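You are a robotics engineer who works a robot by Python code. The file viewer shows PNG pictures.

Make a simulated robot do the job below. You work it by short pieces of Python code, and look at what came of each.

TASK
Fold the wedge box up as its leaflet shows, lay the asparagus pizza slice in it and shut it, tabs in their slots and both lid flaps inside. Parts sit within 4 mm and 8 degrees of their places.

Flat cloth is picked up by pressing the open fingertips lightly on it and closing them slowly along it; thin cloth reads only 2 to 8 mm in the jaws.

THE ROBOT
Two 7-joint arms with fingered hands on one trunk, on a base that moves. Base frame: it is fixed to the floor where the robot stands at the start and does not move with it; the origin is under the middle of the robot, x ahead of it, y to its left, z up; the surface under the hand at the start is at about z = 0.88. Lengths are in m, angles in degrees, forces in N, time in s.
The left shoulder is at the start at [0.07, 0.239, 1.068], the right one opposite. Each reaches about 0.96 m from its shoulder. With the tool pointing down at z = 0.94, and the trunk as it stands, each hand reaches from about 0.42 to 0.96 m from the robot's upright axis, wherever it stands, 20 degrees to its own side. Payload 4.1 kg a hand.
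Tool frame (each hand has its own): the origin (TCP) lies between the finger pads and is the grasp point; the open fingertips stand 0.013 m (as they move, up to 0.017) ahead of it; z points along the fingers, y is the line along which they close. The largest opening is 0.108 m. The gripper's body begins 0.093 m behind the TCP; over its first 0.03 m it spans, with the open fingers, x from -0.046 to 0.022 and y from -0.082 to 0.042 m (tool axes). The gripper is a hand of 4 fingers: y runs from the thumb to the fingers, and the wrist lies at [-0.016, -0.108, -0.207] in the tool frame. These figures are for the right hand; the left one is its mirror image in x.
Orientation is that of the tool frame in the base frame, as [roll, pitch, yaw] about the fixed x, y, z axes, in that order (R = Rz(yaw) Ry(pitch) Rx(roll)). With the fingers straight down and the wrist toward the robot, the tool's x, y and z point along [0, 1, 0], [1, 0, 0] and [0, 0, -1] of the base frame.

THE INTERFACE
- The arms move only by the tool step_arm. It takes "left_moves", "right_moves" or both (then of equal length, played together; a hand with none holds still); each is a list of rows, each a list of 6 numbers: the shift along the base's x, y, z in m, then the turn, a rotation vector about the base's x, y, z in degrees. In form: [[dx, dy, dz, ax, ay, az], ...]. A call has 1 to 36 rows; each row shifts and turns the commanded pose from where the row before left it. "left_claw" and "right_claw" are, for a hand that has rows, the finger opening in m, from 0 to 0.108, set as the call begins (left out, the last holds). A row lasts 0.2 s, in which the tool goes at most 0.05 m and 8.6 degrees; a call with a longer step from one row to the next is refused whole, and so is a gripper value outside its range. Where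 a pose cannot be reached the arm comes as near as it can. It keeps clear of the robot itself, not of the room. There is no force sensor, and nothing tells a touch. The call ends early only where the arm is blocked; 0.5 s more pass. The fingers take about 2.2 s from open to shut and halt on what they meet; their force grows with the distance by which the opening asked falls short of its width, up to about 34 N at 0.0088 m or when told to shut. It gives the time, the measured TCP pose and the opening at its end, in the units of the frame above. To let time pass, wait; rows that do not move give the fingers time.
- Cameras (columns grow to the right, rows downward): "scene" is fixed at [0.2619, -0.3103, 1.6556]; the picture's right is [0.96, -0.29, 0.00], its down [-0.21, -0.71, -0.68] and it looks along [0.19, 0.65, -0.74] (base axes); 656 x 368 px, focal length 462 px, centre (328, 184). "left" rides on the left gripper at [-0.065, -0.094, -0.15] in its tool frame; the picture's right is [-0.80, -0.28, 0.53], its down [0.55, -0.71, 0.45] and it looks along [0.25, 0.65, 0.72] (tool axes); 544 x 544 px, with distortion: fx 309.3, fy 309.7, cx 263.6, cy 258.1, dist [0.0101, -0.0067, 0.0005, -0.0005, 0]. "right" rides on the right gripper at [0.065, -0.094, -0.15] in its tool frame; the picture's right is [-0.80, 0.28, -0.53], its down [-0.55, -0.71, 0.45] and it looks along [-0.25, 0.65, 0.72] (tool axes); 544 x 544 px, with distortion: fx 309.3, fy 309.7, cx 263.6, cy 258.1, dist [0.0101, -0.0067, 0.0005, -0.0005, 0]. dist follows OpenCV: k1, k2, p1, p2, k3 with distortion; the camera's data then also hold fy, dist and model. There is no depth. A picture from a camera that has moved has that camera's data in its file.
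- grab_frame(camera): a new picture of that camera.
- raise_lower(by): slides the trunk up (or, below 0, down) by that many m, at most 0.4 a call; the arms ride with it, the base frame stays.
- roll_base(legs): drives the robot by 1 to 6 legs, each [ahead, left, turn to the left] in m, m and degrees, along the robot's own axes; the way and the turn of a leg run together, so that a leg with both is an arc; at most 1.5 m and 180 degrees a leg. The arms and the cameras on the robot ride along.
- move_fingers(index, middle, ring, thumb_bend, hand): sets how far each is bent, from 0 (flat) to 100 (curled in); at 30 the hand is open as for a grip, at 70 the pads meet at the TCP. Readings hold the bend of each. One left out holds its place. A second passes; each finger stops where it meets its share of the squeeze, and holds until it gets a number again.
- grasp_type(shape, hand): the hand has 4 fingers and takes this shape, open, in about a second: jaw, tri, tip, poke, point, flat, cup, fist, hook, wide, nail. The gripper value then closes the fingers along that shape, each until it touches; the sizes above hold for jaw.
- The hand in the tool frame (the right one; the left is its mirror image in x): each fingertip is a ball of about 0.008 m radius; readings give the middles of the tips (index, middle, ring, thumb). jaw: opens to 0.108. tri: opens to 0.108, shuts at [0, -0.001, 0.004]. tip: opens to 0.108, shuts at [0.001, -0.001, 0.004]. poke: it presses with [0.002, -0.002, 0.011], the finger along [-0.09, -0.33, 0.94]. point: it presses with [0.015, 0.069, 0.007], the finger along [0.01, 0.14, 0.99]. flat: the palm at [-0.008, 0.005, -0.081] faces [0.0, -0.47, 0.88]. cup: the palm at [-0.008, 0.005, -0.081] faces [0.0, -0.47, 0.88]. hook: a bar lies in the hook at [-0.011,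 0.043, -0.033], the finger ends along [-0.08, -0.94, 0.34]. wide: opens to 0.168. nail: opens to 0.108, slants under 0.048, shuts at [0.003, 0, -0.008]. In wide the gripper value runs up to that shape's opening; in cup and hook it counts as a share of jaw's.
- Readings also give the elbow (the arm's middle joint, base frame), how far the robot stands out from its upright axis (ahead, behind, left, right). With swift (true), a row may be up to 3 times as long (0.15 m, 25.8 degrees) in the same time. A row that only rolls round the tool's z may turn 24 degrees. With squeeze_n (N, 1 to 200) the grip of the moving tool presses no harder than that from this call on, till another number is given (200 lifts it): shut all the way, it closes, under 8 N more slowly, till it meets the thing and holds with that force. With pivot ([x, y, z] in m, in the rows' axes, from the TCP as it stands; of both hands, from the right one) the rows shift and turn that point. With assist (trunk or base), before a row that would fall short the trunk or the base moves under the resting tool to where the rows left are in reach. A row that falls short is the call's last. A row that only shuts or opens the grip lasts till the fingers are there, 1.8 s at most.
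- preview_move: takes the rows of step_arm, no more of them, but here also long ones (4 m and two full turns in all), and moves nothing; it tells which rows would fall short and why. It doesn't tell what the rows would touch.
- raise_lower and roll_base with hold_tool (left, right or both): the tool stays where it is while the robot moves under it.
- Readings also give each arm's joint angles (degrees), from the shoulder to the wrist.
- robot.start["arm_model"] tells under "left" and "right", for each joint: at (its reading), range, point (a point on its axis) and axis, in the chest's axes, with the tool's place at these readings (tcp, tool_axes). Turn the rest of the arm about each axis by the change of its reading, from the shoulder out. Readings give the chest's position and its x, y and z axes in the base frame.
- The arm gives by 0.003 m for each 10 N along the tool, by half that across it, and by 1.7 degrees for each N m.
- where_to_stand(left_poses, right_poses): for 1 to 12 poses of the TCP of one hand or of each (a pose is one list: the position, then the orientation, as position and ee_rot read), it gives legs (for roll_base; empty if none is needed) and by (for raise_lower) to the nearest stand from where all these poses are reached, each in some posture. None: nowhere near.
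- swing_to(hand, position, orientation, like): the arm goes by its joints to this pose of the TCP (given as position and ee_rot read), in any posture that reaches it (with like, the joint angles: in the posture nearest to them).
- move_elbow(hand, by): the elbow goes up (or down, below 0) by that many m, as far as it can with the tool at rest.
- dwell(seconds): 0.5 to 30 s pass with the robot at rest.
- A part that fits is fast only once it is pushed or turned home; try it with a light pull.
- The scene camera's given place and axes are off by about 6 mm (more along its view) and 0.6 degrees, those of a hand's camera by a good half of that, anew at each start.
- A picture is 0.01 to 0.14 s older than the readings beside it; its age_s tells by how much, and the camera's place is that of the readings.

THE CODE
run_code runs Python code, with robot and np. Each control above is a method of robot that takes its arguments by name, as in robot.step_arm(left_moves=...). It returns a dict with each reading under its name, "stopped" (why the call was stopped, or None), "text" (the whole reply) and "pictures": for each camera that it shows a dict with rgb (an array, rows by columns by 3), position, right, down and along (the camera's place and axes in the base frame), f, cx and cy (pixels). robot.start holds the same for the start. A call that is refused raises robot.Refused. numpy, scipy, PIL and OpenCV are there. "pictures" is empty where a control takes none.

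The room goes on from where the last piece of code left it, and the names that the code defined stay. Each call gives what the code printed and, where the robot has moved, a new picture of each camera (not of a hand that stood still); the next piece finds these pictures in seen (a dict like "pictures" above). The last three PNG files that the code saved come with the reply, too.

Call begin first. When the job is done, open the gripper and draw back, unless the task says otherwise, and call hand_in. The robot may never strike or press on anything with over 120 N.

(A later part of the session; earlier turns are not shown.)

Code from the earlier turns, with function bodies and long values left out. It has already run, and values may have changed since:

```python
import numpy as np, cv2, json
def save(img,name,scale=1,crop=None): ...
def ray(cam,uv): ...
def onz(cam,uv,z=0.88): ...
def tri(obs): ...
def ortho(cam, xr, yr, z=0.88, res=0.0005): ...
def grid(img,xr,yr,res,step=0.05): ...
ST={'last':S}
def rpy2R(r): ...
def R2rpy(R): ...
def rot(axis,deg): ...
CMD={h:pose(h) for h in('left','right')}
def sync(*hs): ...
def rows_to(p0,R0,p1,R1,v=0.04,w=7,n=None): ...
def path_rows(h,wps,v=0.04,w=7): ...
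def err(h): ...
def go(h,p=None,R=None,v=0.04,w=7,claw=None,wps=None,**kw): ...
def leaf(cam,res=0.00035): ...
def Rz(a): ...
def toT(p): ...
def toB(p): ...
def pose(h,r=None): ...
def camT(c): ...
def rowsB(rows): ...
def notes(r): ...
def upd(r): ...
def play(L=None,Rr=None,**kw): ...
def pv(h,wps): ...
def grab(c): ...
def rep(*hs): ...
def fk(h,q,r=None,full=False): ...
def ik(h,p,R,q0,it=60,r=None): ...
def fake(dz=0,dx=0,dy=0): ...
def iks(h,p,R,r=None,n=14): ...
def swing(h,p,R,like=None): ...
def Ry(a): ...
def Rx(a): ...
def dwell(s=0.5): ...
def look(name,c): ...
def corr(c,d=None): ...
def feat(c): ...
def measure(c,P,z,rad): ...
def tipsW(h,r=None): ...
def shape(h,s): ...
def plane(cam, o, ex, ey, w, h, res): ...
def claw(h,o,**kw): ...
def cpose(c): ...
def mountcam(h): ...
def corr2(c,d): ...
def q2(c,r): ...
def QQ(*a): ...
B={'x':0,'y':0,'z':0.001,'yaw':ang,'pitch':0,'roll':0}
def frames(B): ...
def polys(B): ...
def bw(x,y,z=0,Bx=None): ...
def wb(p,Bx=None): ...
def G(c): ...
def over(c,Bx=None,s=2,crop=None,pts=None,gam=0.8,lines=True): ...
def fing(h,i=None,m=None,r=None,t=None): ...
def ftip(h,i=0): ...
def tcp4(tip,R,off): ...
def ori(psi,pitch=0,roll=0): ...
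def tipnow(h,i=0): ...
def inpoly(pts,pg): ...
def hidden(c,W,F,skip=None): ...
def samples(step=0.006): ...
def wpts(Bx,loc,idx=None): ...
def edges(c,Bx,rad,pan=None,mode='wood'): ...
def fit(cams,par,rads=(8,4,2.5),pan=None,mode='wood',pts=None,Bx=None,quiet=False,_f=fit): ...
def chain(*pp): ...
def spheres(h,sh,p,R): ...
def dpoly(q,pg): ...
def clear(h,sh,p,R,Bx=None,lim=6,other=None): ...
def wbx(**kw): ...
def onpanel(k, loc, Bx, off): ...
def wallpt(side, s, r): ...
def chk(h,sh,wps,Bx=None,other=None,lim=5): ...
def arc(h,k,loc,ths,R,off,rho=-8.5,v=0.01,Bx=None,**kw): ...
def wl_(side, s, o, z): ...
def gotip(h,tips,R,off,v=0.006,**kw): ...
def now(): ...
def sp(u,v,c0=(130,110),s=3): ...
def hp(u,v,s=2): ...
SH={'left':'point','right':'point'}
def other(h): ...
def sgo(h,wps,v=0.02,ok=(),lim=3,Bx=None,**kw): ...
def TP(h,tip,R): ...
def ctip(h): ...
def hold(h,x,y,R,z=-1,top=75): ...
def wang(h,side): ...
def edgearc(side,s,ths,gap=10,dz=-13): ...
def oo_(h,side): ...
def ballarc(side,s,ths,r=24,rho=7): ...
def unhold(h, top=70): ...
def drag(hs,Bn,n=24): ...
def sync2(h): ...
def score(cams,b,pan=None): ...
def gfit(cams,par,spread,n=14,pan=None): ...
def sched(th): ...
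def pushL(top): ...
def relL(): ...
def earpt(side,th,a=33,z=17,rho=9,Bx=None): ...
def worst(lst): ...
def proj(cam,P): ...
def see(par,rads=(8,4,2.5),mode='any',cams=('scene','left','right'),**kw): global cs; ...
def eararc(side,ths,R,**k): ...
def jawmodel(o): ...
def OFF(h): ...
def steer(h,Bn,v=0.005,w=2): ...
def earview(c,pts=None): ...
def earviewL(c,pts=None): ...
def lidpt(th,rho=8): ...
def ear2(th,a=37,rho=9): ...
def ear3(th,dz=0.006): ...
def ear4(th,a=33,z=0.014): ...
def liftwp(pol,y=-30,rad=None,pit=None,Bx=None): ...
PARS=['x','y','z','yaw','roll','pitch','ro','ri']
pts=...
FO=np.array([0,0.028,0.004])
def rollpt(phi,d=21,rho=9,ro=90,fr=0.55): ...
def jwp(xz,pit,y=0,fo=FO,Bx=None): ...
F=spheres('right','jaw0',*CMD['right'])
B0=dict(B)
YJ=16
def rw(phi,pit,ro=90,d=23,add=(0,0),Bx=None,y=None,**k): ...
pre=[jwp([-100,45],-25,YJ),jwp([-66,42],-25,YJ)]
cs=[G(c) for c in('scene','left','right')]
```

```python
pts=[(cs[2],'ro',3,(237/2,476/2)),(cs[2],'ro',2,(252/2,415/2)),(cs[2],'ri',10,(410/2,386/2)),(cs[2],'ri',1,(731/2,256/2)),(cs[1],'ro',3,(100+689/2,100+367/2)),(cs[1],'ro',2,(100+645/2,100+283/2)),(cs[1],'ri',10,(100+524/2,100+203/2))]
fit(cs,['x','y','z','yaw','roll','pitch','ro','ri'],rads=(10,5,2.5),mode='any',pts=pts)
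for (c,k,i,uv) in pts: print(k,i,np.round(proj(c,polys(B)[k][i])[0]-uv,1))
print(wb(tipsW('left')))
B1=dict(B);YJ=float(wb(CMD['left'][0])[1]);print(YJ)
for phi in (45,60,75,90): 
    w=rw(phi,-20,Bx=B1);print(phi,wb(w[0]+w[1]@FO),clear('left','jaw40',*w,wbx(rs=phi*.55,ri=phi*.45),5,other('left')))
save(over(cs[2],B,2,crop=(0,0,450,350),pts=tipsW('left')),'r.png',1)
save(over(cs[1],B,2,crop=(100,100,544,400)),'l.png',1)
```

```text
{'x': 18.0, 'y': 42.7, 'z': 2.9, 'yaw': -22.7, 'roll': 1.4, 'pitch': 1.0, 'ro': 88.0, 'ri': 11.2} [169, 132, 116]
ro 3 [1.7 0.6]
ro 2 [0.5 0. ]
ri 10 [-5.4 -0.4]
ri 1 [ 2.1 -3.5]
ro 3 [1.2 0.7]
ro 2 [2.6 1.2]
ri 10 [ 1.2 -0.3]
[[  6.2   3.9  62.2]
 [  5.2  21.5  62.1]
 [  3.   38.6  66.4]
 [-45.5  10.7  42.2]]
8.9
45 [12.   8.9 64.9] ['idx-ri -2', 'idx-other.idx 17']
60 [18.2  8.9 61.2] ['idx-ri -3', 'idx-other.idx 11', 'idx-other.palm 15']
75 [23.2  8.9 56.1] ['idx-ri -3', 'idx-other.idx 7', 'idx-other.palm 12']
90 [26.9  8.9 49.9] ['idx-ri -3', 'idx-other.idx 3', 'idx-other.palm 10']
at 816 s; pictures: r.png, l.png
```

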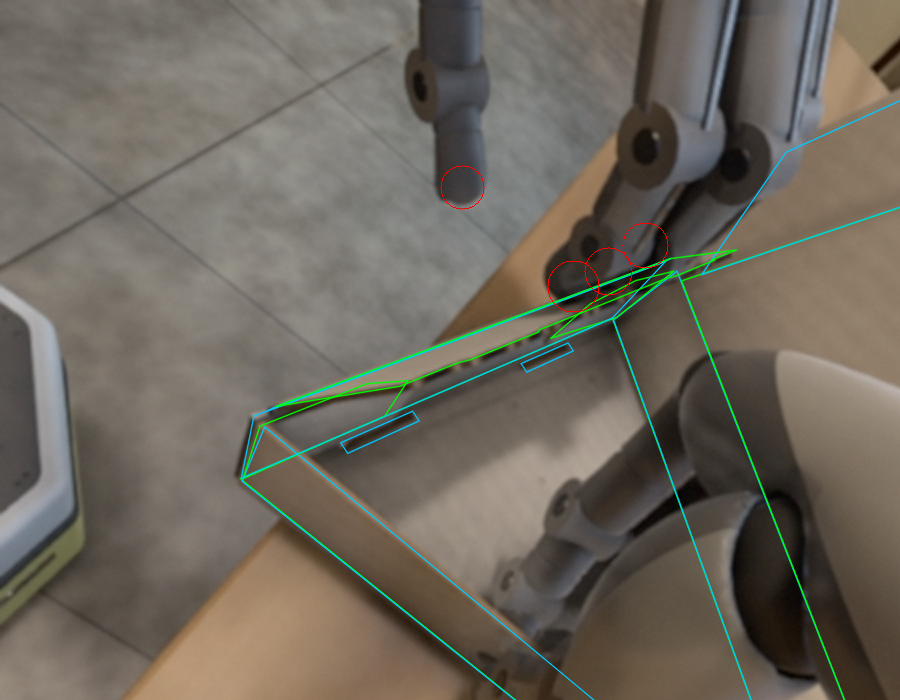

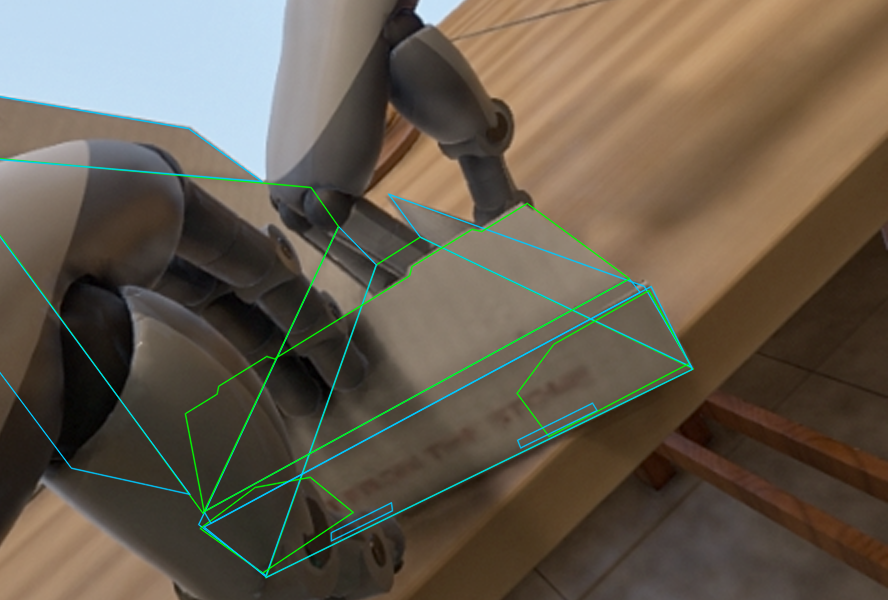

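```python
go('left',wps=[rw(45,-21,Bx=B1,y=10,d=22),rw(60,-21,Bx=B1,y=11,d=22),rw(75,-21,Bx=B1,y=12,d=22,add=(-1,0)),rw(90,-21,Bx=B1,y=13,d=22,add=(-2,0))],v=0.005)
B.update(rs=55,ri=30)
cs=[G(c) for c in('scene','left','right')];gfit(cs,PARS,{'yaw':2,'ri':15,'x':0.003},n=6)
print(wb(tipsW('left')),err('left'),ST['last']['left_opening'])
save(over(cs[2],B,2,crop=(0,0,450,350),pts=tipsW('left')),'r.png',1)
save(over(cs[2],B,3,crop=(80,100,400,300),lines=False),'r2.png',1)
save(over(cs[1],B,2,crop=(100,100,544,400)),'l.png',1)
```

```text
{'x': 20.7, 'y': 46.8, 'z': 2.9, 'yaw': -25.5, 'roll': 1.7, 'pitch': -0.8, 'ro': 93.2, 'ri': 21.4} [154, 142, 94]
[[ 26.8   1.2  51. ]
 [ 22.1  20.6  50.7]
 [ 18.8  37.   54.1]
 [-30.5   9.9  30.5]] (array([0. , 1. , 0.2]), array([ 0. , -0.4, -0. ])) 0.0425
at 818 s; pictures: scene, left, r.png, r2.png, l.png
```

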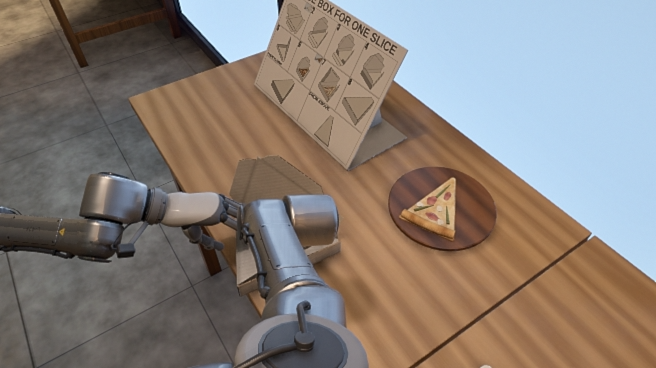

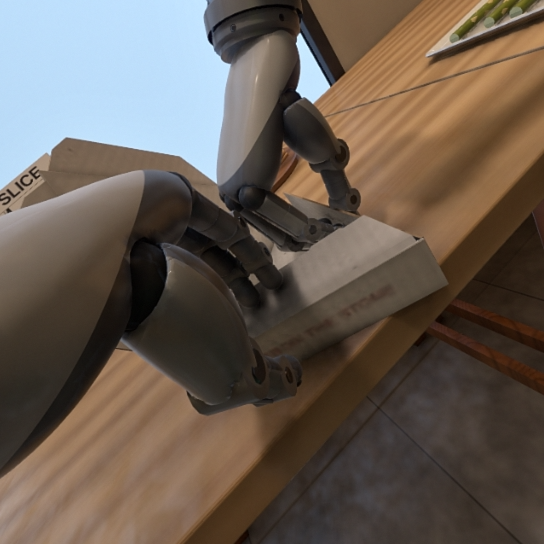

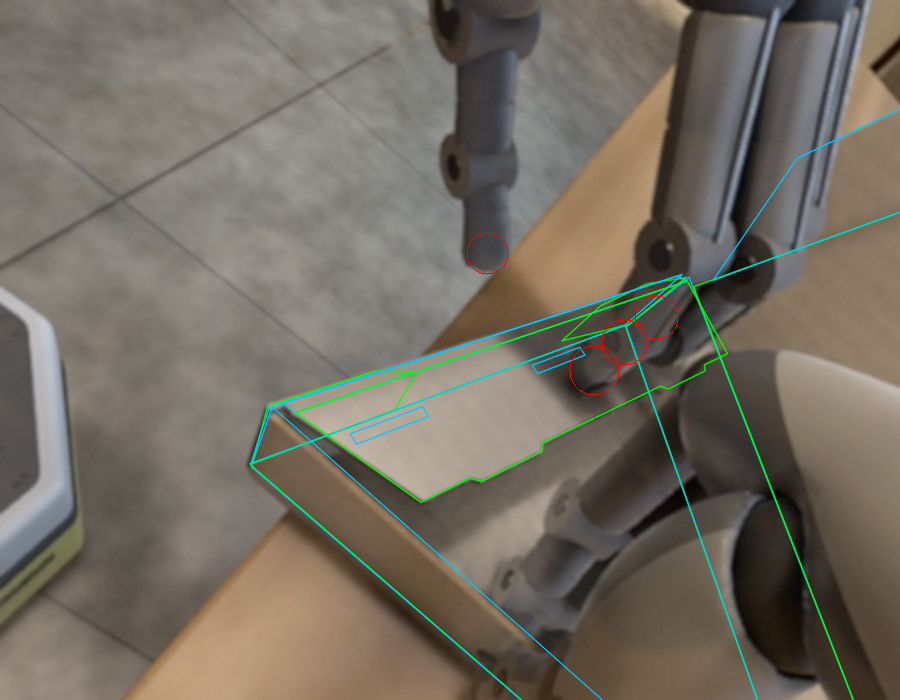

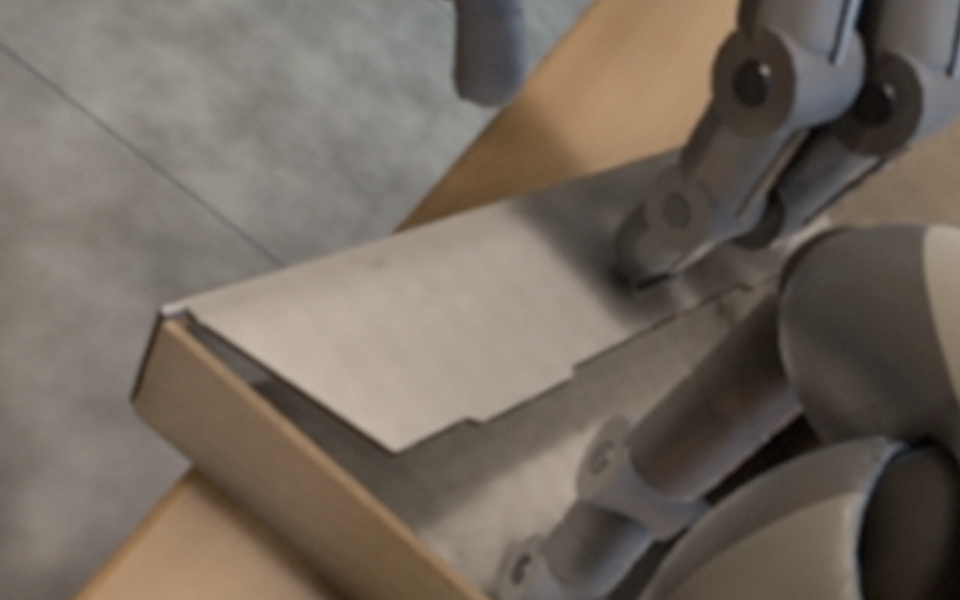

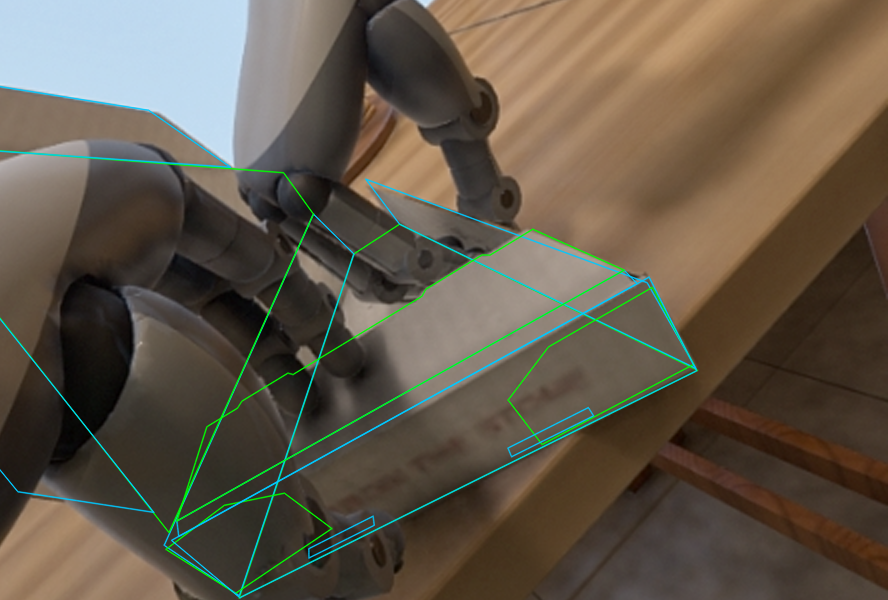

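```python
B2=dict(B);B2.update(z=0.001,roll=0,pitch=0)
def fo(o): return np.array([0,o/2+0.008,0.004])
print(wb(CMD['left'][0]+CMD['left'][1]@FO,B2))
def jw2(xz,pit,y,o,Bx,psi=None):
    R=ori(Bx['yaw'] if psi is None else psi,pit);return (bw(xz[0],y,xz[1],Bx)-R@fo(o),R)
go('left',*jw2((22.5,45),-21,10,0.04,B2,-23),v=0.004)
w=jw2((22.5,42),-21,10,0.030,B2,-23);print(clear('left','jaw30',*w,None,5,other('left')))
go('left',*w,v=0.01,claw=0.030);SH['left']='jaw30'
B.update(rs=70,ri=35)
cs=[G(c) for c in('scene','left','right')];gfit(cs,PARS,{'yaw':2,'ri':15,'x':0.003},n=6)
print(wb(tipsW('left')),err('left'),ST['last']['left_opening'])
save(over(cs[2],B,2,crop=(0,0,450,350),pts=tipsW('left')),'r.png',1)
save(over(cs[2],B,3,crop=(80,100,400,300),lines=False),'r2.png',1)
save(over(cs[1],B,2,crop=(100,100,544,400)),'l.png',1)
```

```text
[22.5  9.3 49.9]
['idx-rs 4', 'idx-ri -9', 'idx-other.idx 7', 'idx-other.palm 16']
{'x': 19.8, 'y': 46.0, 'z': 1.0, 'yaw': -24.8, 'roll': -0.5, 'pitch': -0.9, 'ro': 92.9, 'ri': 21.5} [158, 138, 110]
[[ 23.8   3.1  42.6]
 [ 24.1  22.5  44.1]
 [ 21.5  38.5  47. ]
 [-19.4  12.   27.9]] (array([0.8, 1.1, 0.6]), array([-0.1, -0.7, -0.2])) 0.0345
at 820 s; pictures: scene, left, r.png, r2.png, l.png
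```

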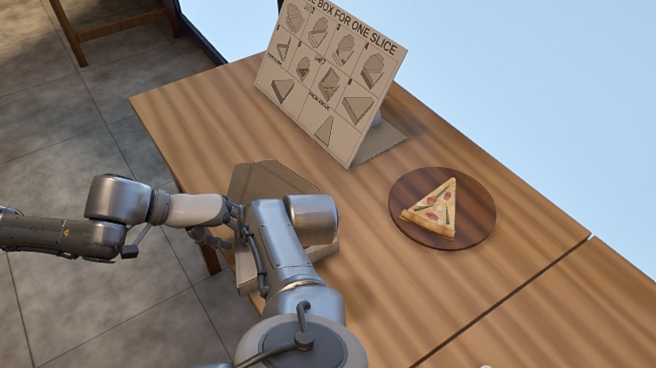

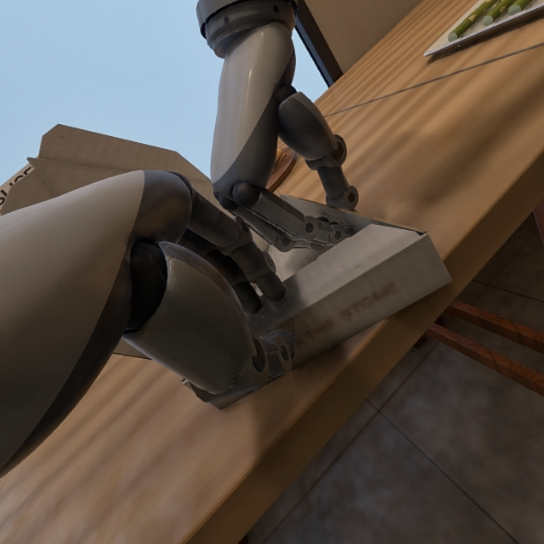

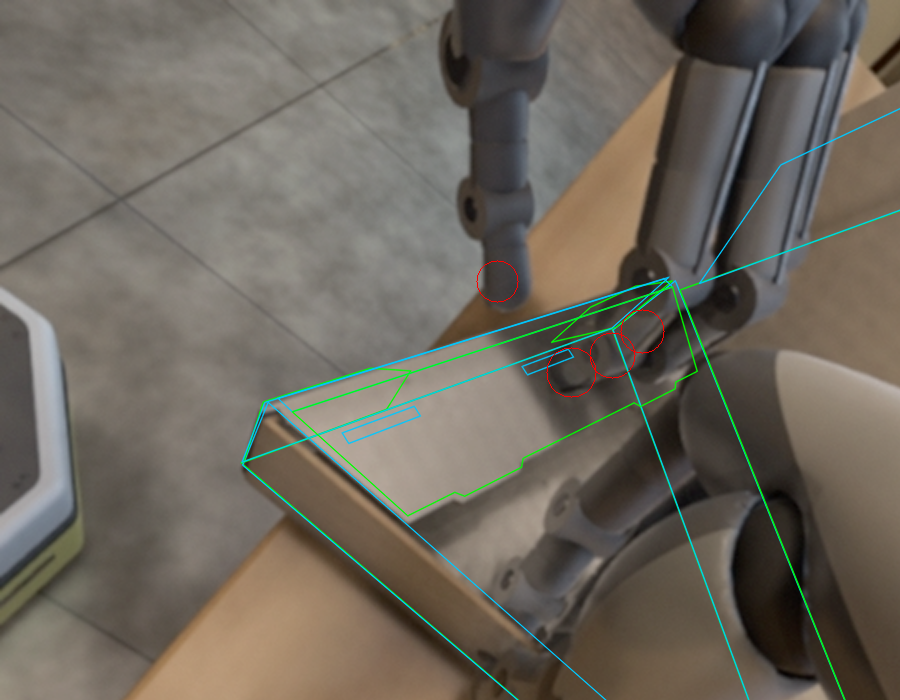

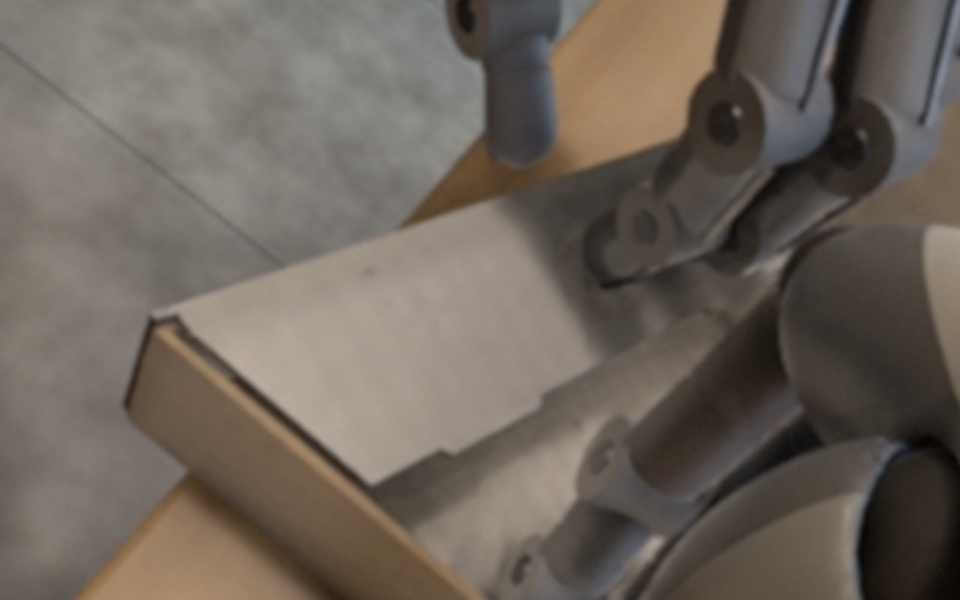

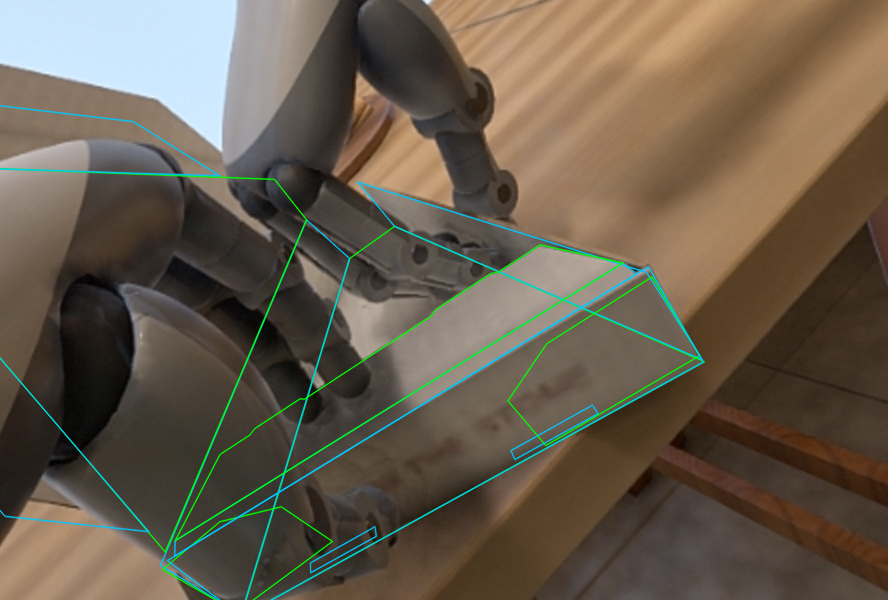

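```python
dwell(0.5);print(wb(tipsW('left')),ST['last']['left_opening'])
B3=dict(B);B3.update(z=0.001,roll=0,pitch=0)
print(wb(CMD['left'][0]+CMD['left'][1]@fo(0.03),B3))
go('left',wps=[jw2((23,37),-19,10,0.030,B3,-23),jw2((22,32),-17,10,0.030,B3,-23)],v=0.003)
B.update(rs=85,ri=35,wl=88)
cs=[G(c) for c in('scene','left','right')];gfit(cs,PARS+['wl'],{'yaw':2,'ri':15,'x':0.003},n=6)
print(wb(tipsW('left')),err('left'),ST['last']['left_opening'])
save(over(cs[2],B,2,crop=(0,0,450,350),pts=tipsW('left')),'r.png',1)
save(over(cs[2],B,3,crop=(80,100,400,300),lines=False),'r2.png',1)
save(over(cs[1],B,2,crop=(100,100,544,400)),'l.png',1)
```

```text
[[ 25.5   2.6  42.8]
 [ 20.4  21.8  42.8]
 [ 21.3  38.5  46.7]
 [-22.1  12.6  25.8]] 0.0305
[23.1 10.9 42. ]
{'x': 19.2, 'y': 44.9, 'z': -0.9, 'yaw': -24.1, 'roll': -0.5, 'pitch': -0.9, 'ro': 91.5, 'ri': 34.8, 'wl': 91.8} [160, 150, 100]
[[ 23.2   3.8  34.5]
 [ 25.7  22.4  34.1]
 [ 22.2  38.4  38.9]
 [-22.   12.5  21.3]] (array([1.6, 0.5, 2.5]), array([-0.4, -0.6, -0.2])) 0.0299
at 822 s; pictures: scene, left, r.png, r2.png, l.png
```

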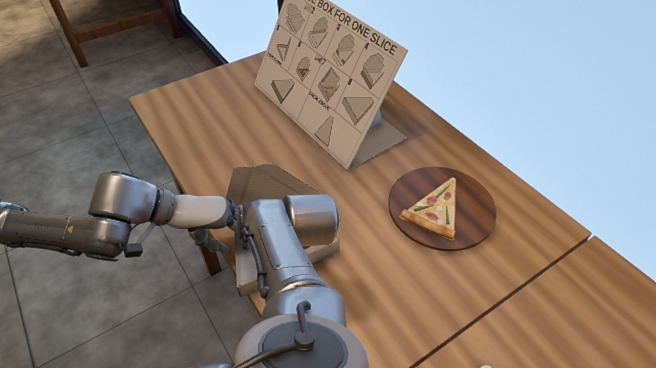

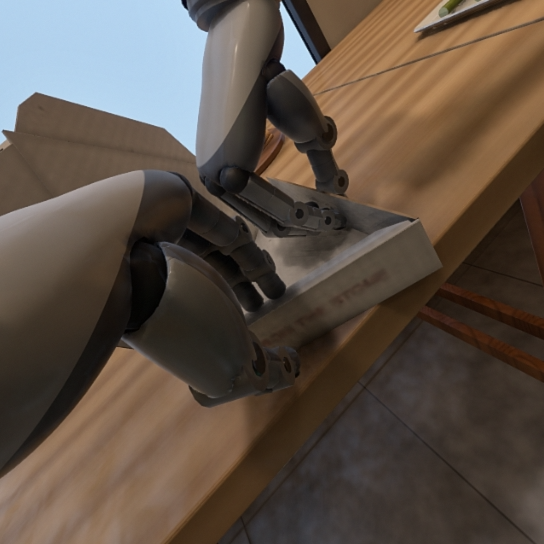

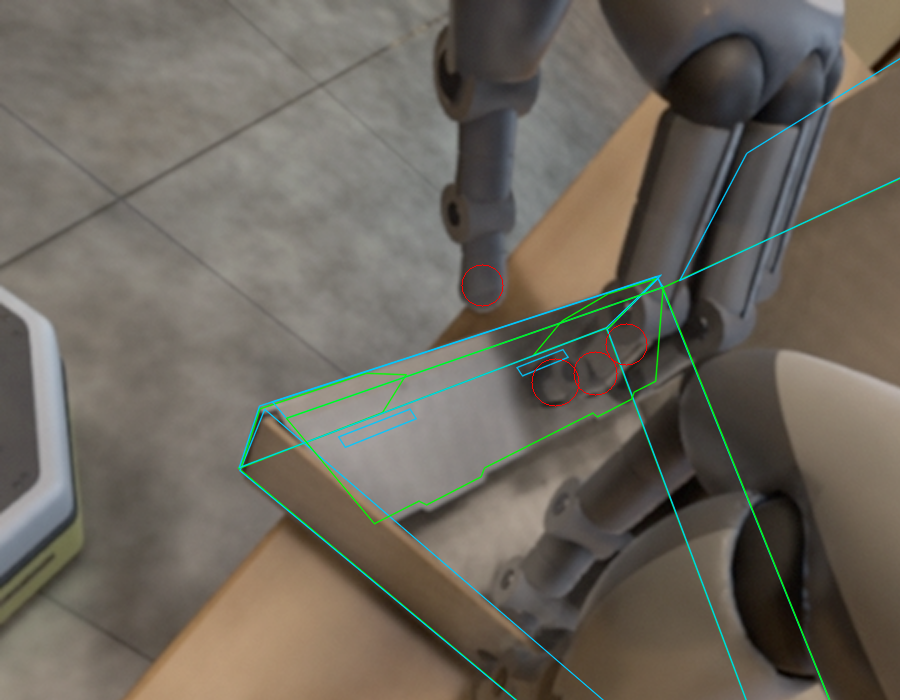

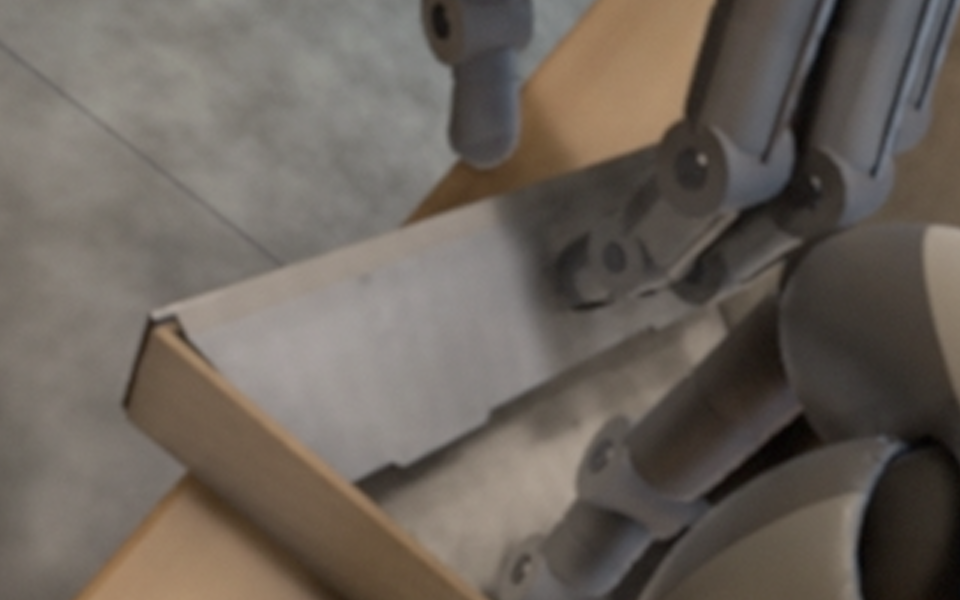

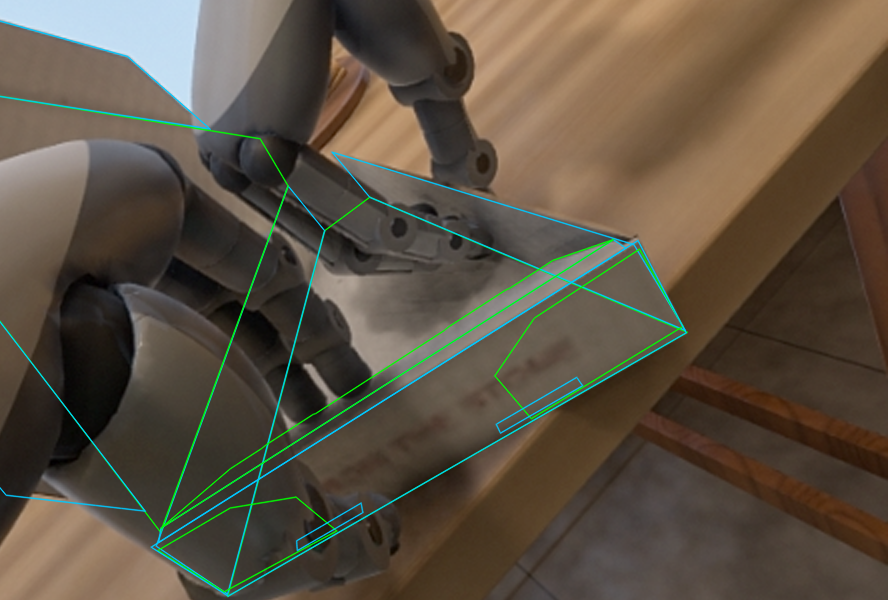

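```python
B4=dict(B);B4.update(z=0.001,roll=0,pitch=0)
print(wb(CMD['left'][0]+CMD['left'][1]@fo(0.03),B4))
go('left',*jw2((22.5,30),-15,11,0.020,B4,-23.5),v=0.01,claw=0.020);SH['left']='jaw20'
dwell(0.5);print(wb(tipsW('left')),ST['last']['left_opening'])
go('left',wps=[jw2((21,25),-10,11,0.020,B4,-23.5)],v=0.003)
B.update(rs=90,ri=52)
cs=[G(c) for c in('scene','left','right')];gfit(cs,['x','y','yaw','ro','ri','wl'],{'yaw':2,'ri':15,'x':0.003},n=6)
print(wb(tipsW('left')),err('left'),ST['last']['left_opening'])
save(over(cs[2],B,2,crop=(0,0,450,350),pts=tipsW('left')),'r.png',1)
save(over(cs[2],B,3,crop=(80,100,400,300),lines=False),'r2.png',1)
save(over(cs[1],B,2,crop=(100,100,544,400)),'l.png',1)
```

```text
[22.3 10.9 32. ]
[[ 23.1   3.8  30.5]
 [ 25.   22.1  32.2]
 [ 19.9  40.2  33.8]
 [-13.4  12.3  23.8]] 0.0271
{'x': 14.0, 'y': 41.1, 'yaw': -20.7, 'ro': 91.8, 'ri': 26.8, 'wl': 91.9} [171, 165, 117]
[[25.8  6.4 25.5]
 [28.4 26.1 25. ]
 [25.1 43.5 27.8]
 [-9.9 17.6 20.6]] (array([-0.2,  1.1, -0.9]), array([-0.3, -0.6, -0.2])) 0.027
at 824 s; pictures: scene, left, r.png, r2.png, l.png
```

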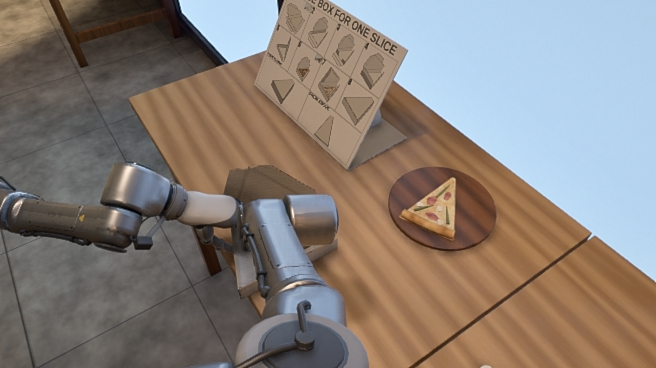

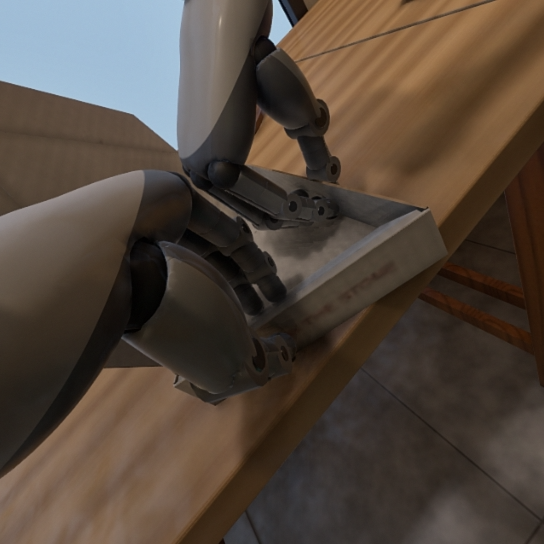

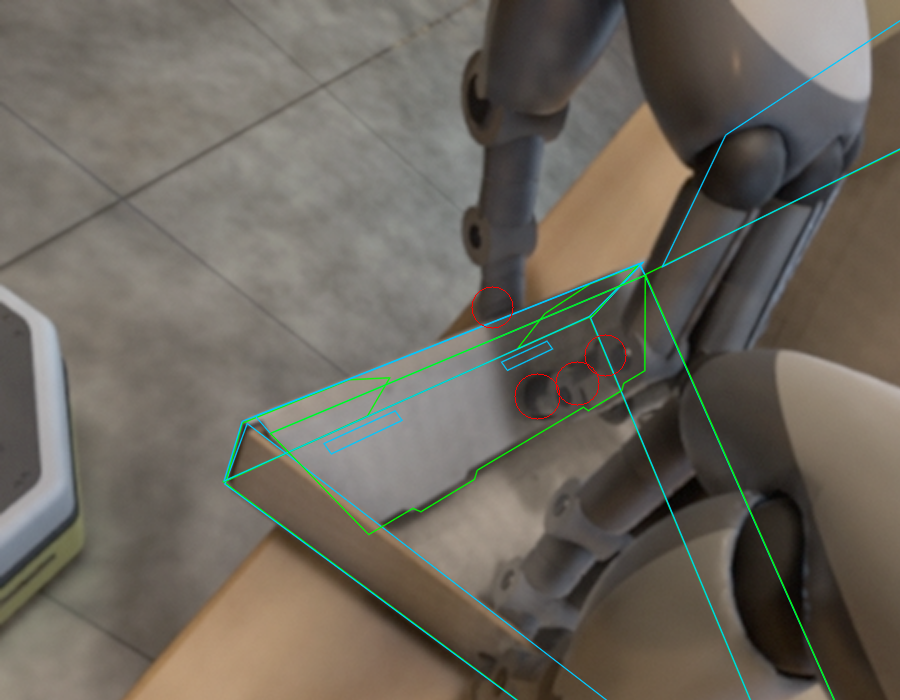

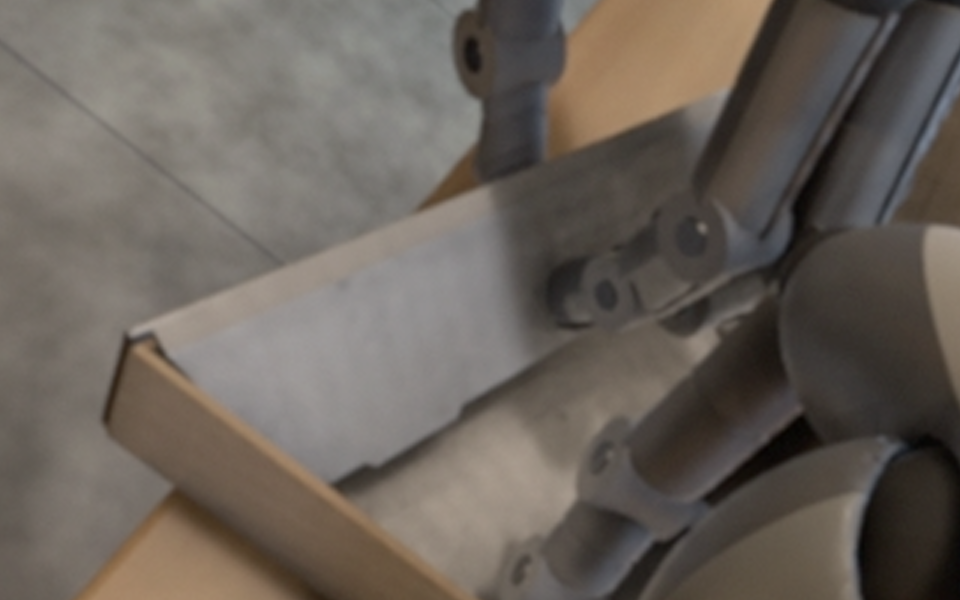

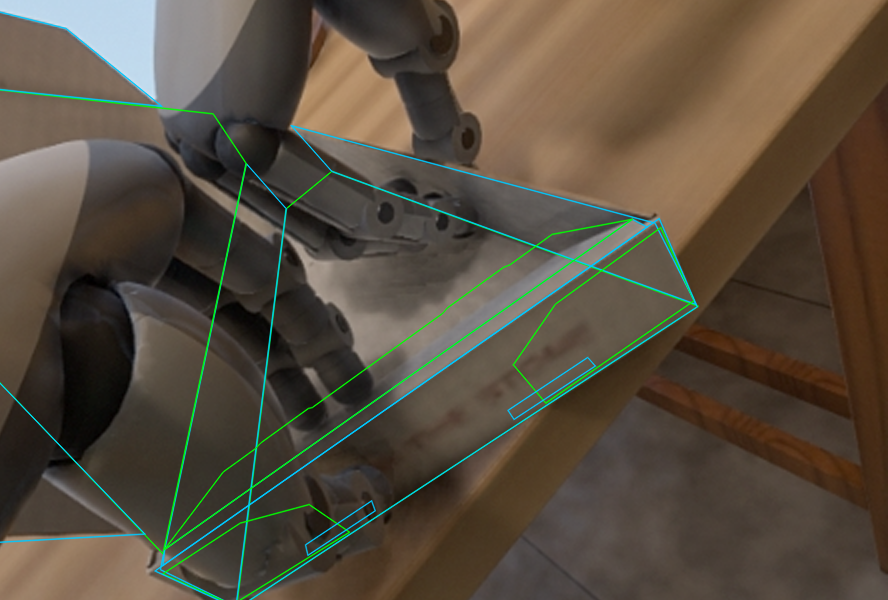

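```python
B5=dict(B);B5.update(z=0.001,roll=0,pitch=0)
print(wb(CMD['left'][0],B5))
def tw(x,z,pit,y,Bx,psi): 
    return (bw(x,y,z,Bx),ori(psi,pit))
go('left',*tw(5.0,24.5,-6,15,B5,-22),v=0.01,claw=0.011,squeeze_n=20);SH['left']='jaw10'
dwell(0.6)
B.update(rs=90,ri=70)
cs=[G(c) for c in('scene','left','right')];gfit(cs,['x','y','yaw','ro','wl'],{'yaw':2,'x':0.003},n=3)
print(wb(tipsW('left')),err('left'),ST['last']['left_opening'])
save(over(cs[2],B,2,crop=(0,0,450,350),pts=tipsW('left')),'r.png',1)
save(over(cs[2],B,3,crop=(80,100,400,300),lines=False),'r2.png',1)
save(over(cs[1],B,2,crop=(100,100,544,400)),'l.png',1)
```

```text
[ 6.7 16.  25.8]
{'x': 12.6, 'y': 39.5, 'yaw': -19.4, 'ro': 91.2, 'wl': 91.8} [151, 161, 108]
[[24.9  7.7 24. ]
 [25.7 26.4 23.9]
 [22.  43.1 27.2]
 [-8.8 18.  22.2]] (array([-0.2,  0.6,  1.2]), array([-0. , -0.5, -0. ])) 0.0238
at 825 s; pictures: scene, left, r.png, r2.png, l.png
```

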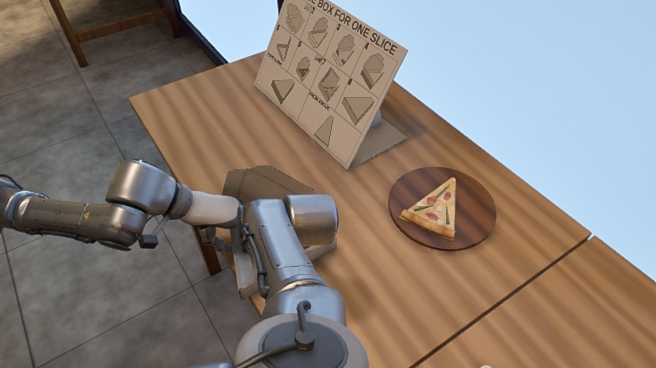

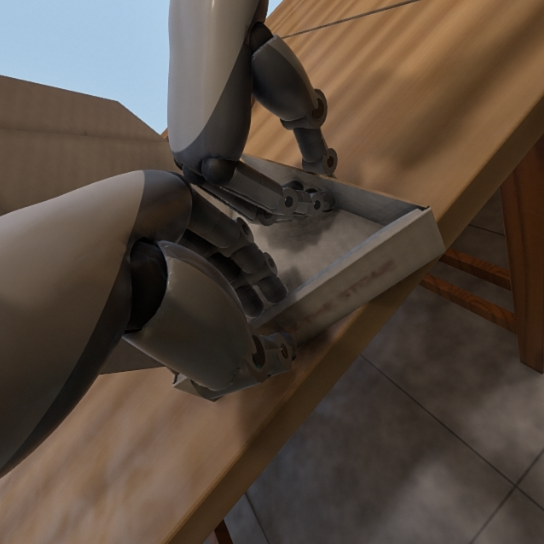

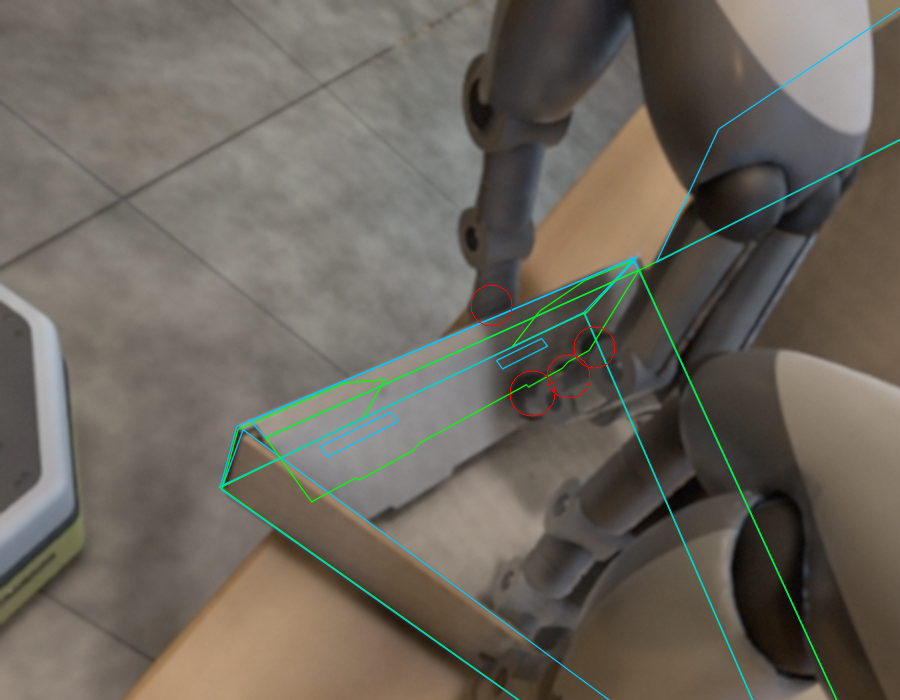

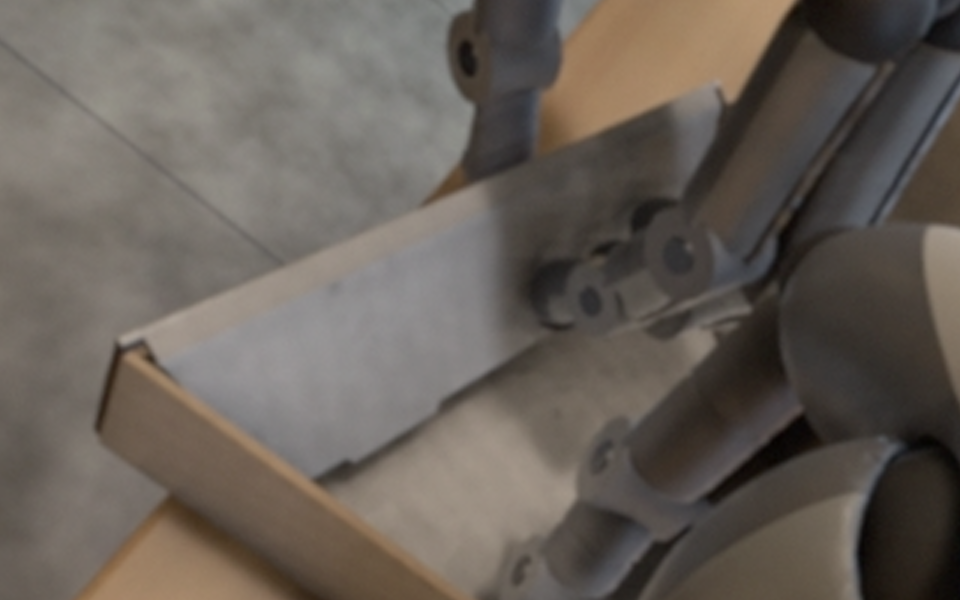

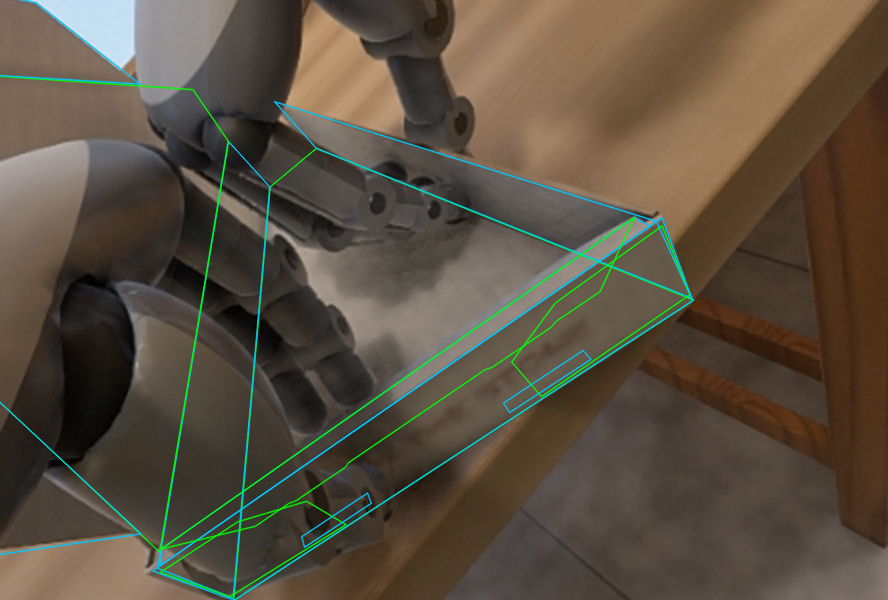

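```python
for i in range(3):
    dwell(0.6);r=ST['last'];print(r['left_opening'],wb(tipsW('left'))[[0,3]].tolist())
print(ST['last']['text'])
```

```text
0.0238 [[24.8, 7.7, 24.0], [-8.9, 18.0, 22.2]]
0.0238 [[24.8, 7.7, 23.9], [-8.9, 18.0, 22.1]]
0.0238 [[24.8, 7.7, 23.9], [-8.9, 18.0, 22.1]]
time_s: 827.0
left_position: [0.244, 0.2345, 0.9073]
left_ee_rot: [173.5, -0.2, 84.8]
left_opening: 0.0238
left_shape: jaw
left_bend: [62.0, 61.0, 64.0, 62.0]
left_fingertips: [[-0.0088, 0.0193, 0.0039], [0.01, 0.0193, 0.004], [0.0265, 0.0152, 0.0003], [0.0, -0.0148, 0.0018]]
left_joint angles: [11.5, 20.3, -43.9, 113.7, 0.8, -68.3, 32.2]
left_elbow: [-0.1871, 0.3931, 1.0144]
right_position: [0.3232, 0.1656, 0.8955]
right_ee_rot: [-171.8, 0.1, -159.3]
right_opening: 0.0
right_shape: jaw
right_bend: [73.0, 72.0, 73.0, 67.0]
right_fingertips: [[0.0068, -0.0007, 0.0009], [-0.0102, -0.0005, 0.0021], [-0.0269, -0.0027, -0.0018], [-0.0002, -0.0134, 0.0036]]
right_joint angles: [70.1, 33.4, -93.5, 90.2, 89.5, -38.0, -28.4]
right_elbow: [0.2727, -0.1909, 1.2823]
trunk travel left (down, up): [-0.876, 0.064]
robot x, y, heading: [-0.2501, 0.0083, 16.9]
stands out: [0.663, 0.289, 0.425, 0.424]
chest position: [-0.2461, 0.01, 1.3694]
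chest axes: [[0.9565, 0.2918, -0.0037], [-0.2918, 0.9565, -0.0001], [0.0035, 0.0012, 1.0]]
at 827 s; pictures: scene
```

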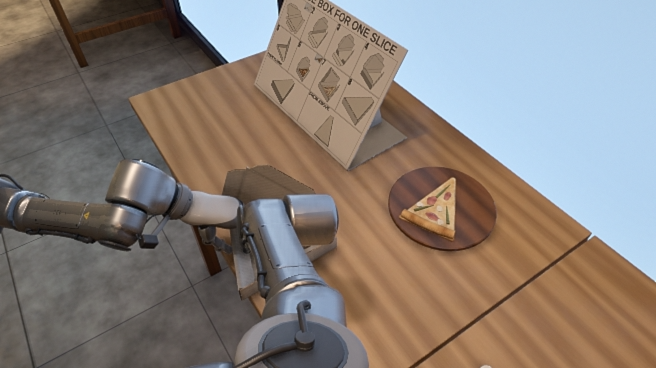

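```python
B6=dict(B);B6.update(z=0.001,roll=0,pitch=0)
print(wb(CMD['left'][0],B6))
go('left',*tw(4.5,22.5,-4,17,B6,-21),v=0.01,claw=0.0,squeeze_n=20);SH['left']='jaw0'
for i in range(2):
    dwell(0.6);r=ST['last'];print(r['left_opening'],r['left_bend'],wb(tipsW('left'))[[0,3]].tolist())
B.update(rs=90,ri=80)
cs=[G(c) for c in('scene','left','right')];gfit(cs,['x','y','yaw','ro','wl'],{'yaw':2,'x':0.003},n=3)
print(wb(tipsW('left')),err('left'),ST['last']['left_opening'])
save(over(cs[2],B,2,crop=(0,0,450,350),pts=tipsW('left')),'r.png',1)
save(over(cs[2],B,3,crop=(80,100,400,300),lines=False),'r2.png',1)
save(over(cs[1],B,2,crop=(100,100,544,400)),'l.png',1)
```

```text
[ 6.1 16.9 24.5]
0.0208 [63.0, 62.0, 65.0, 63.0] [[23.0, 6.4, 20.5], [-9.2, 16.4, 20.1]]
0.0212 [63.0, 62.0, 65.0, 63.0] [[22.9, 6.4, 20.5], [-9.3, 16.4, 20.2]]
{'x': 10.7, 'y': 38.8, 'yaw': -18.7, 'ro': 91.3, 'wl': 92.1} [145, 144, 106]
[[24.6  7.3 20.5]
 [25.2 25.5 20.7]
 [23.8 44.4 25.3]
 [-7.5 17.8 20.2]] (array([-0.1, -0.7,  0.8]), array([-0.2, -0.2,  0.1])) 0.0212
at 829 s; pictures: scene, left, r.png, r2.png, l.png
```

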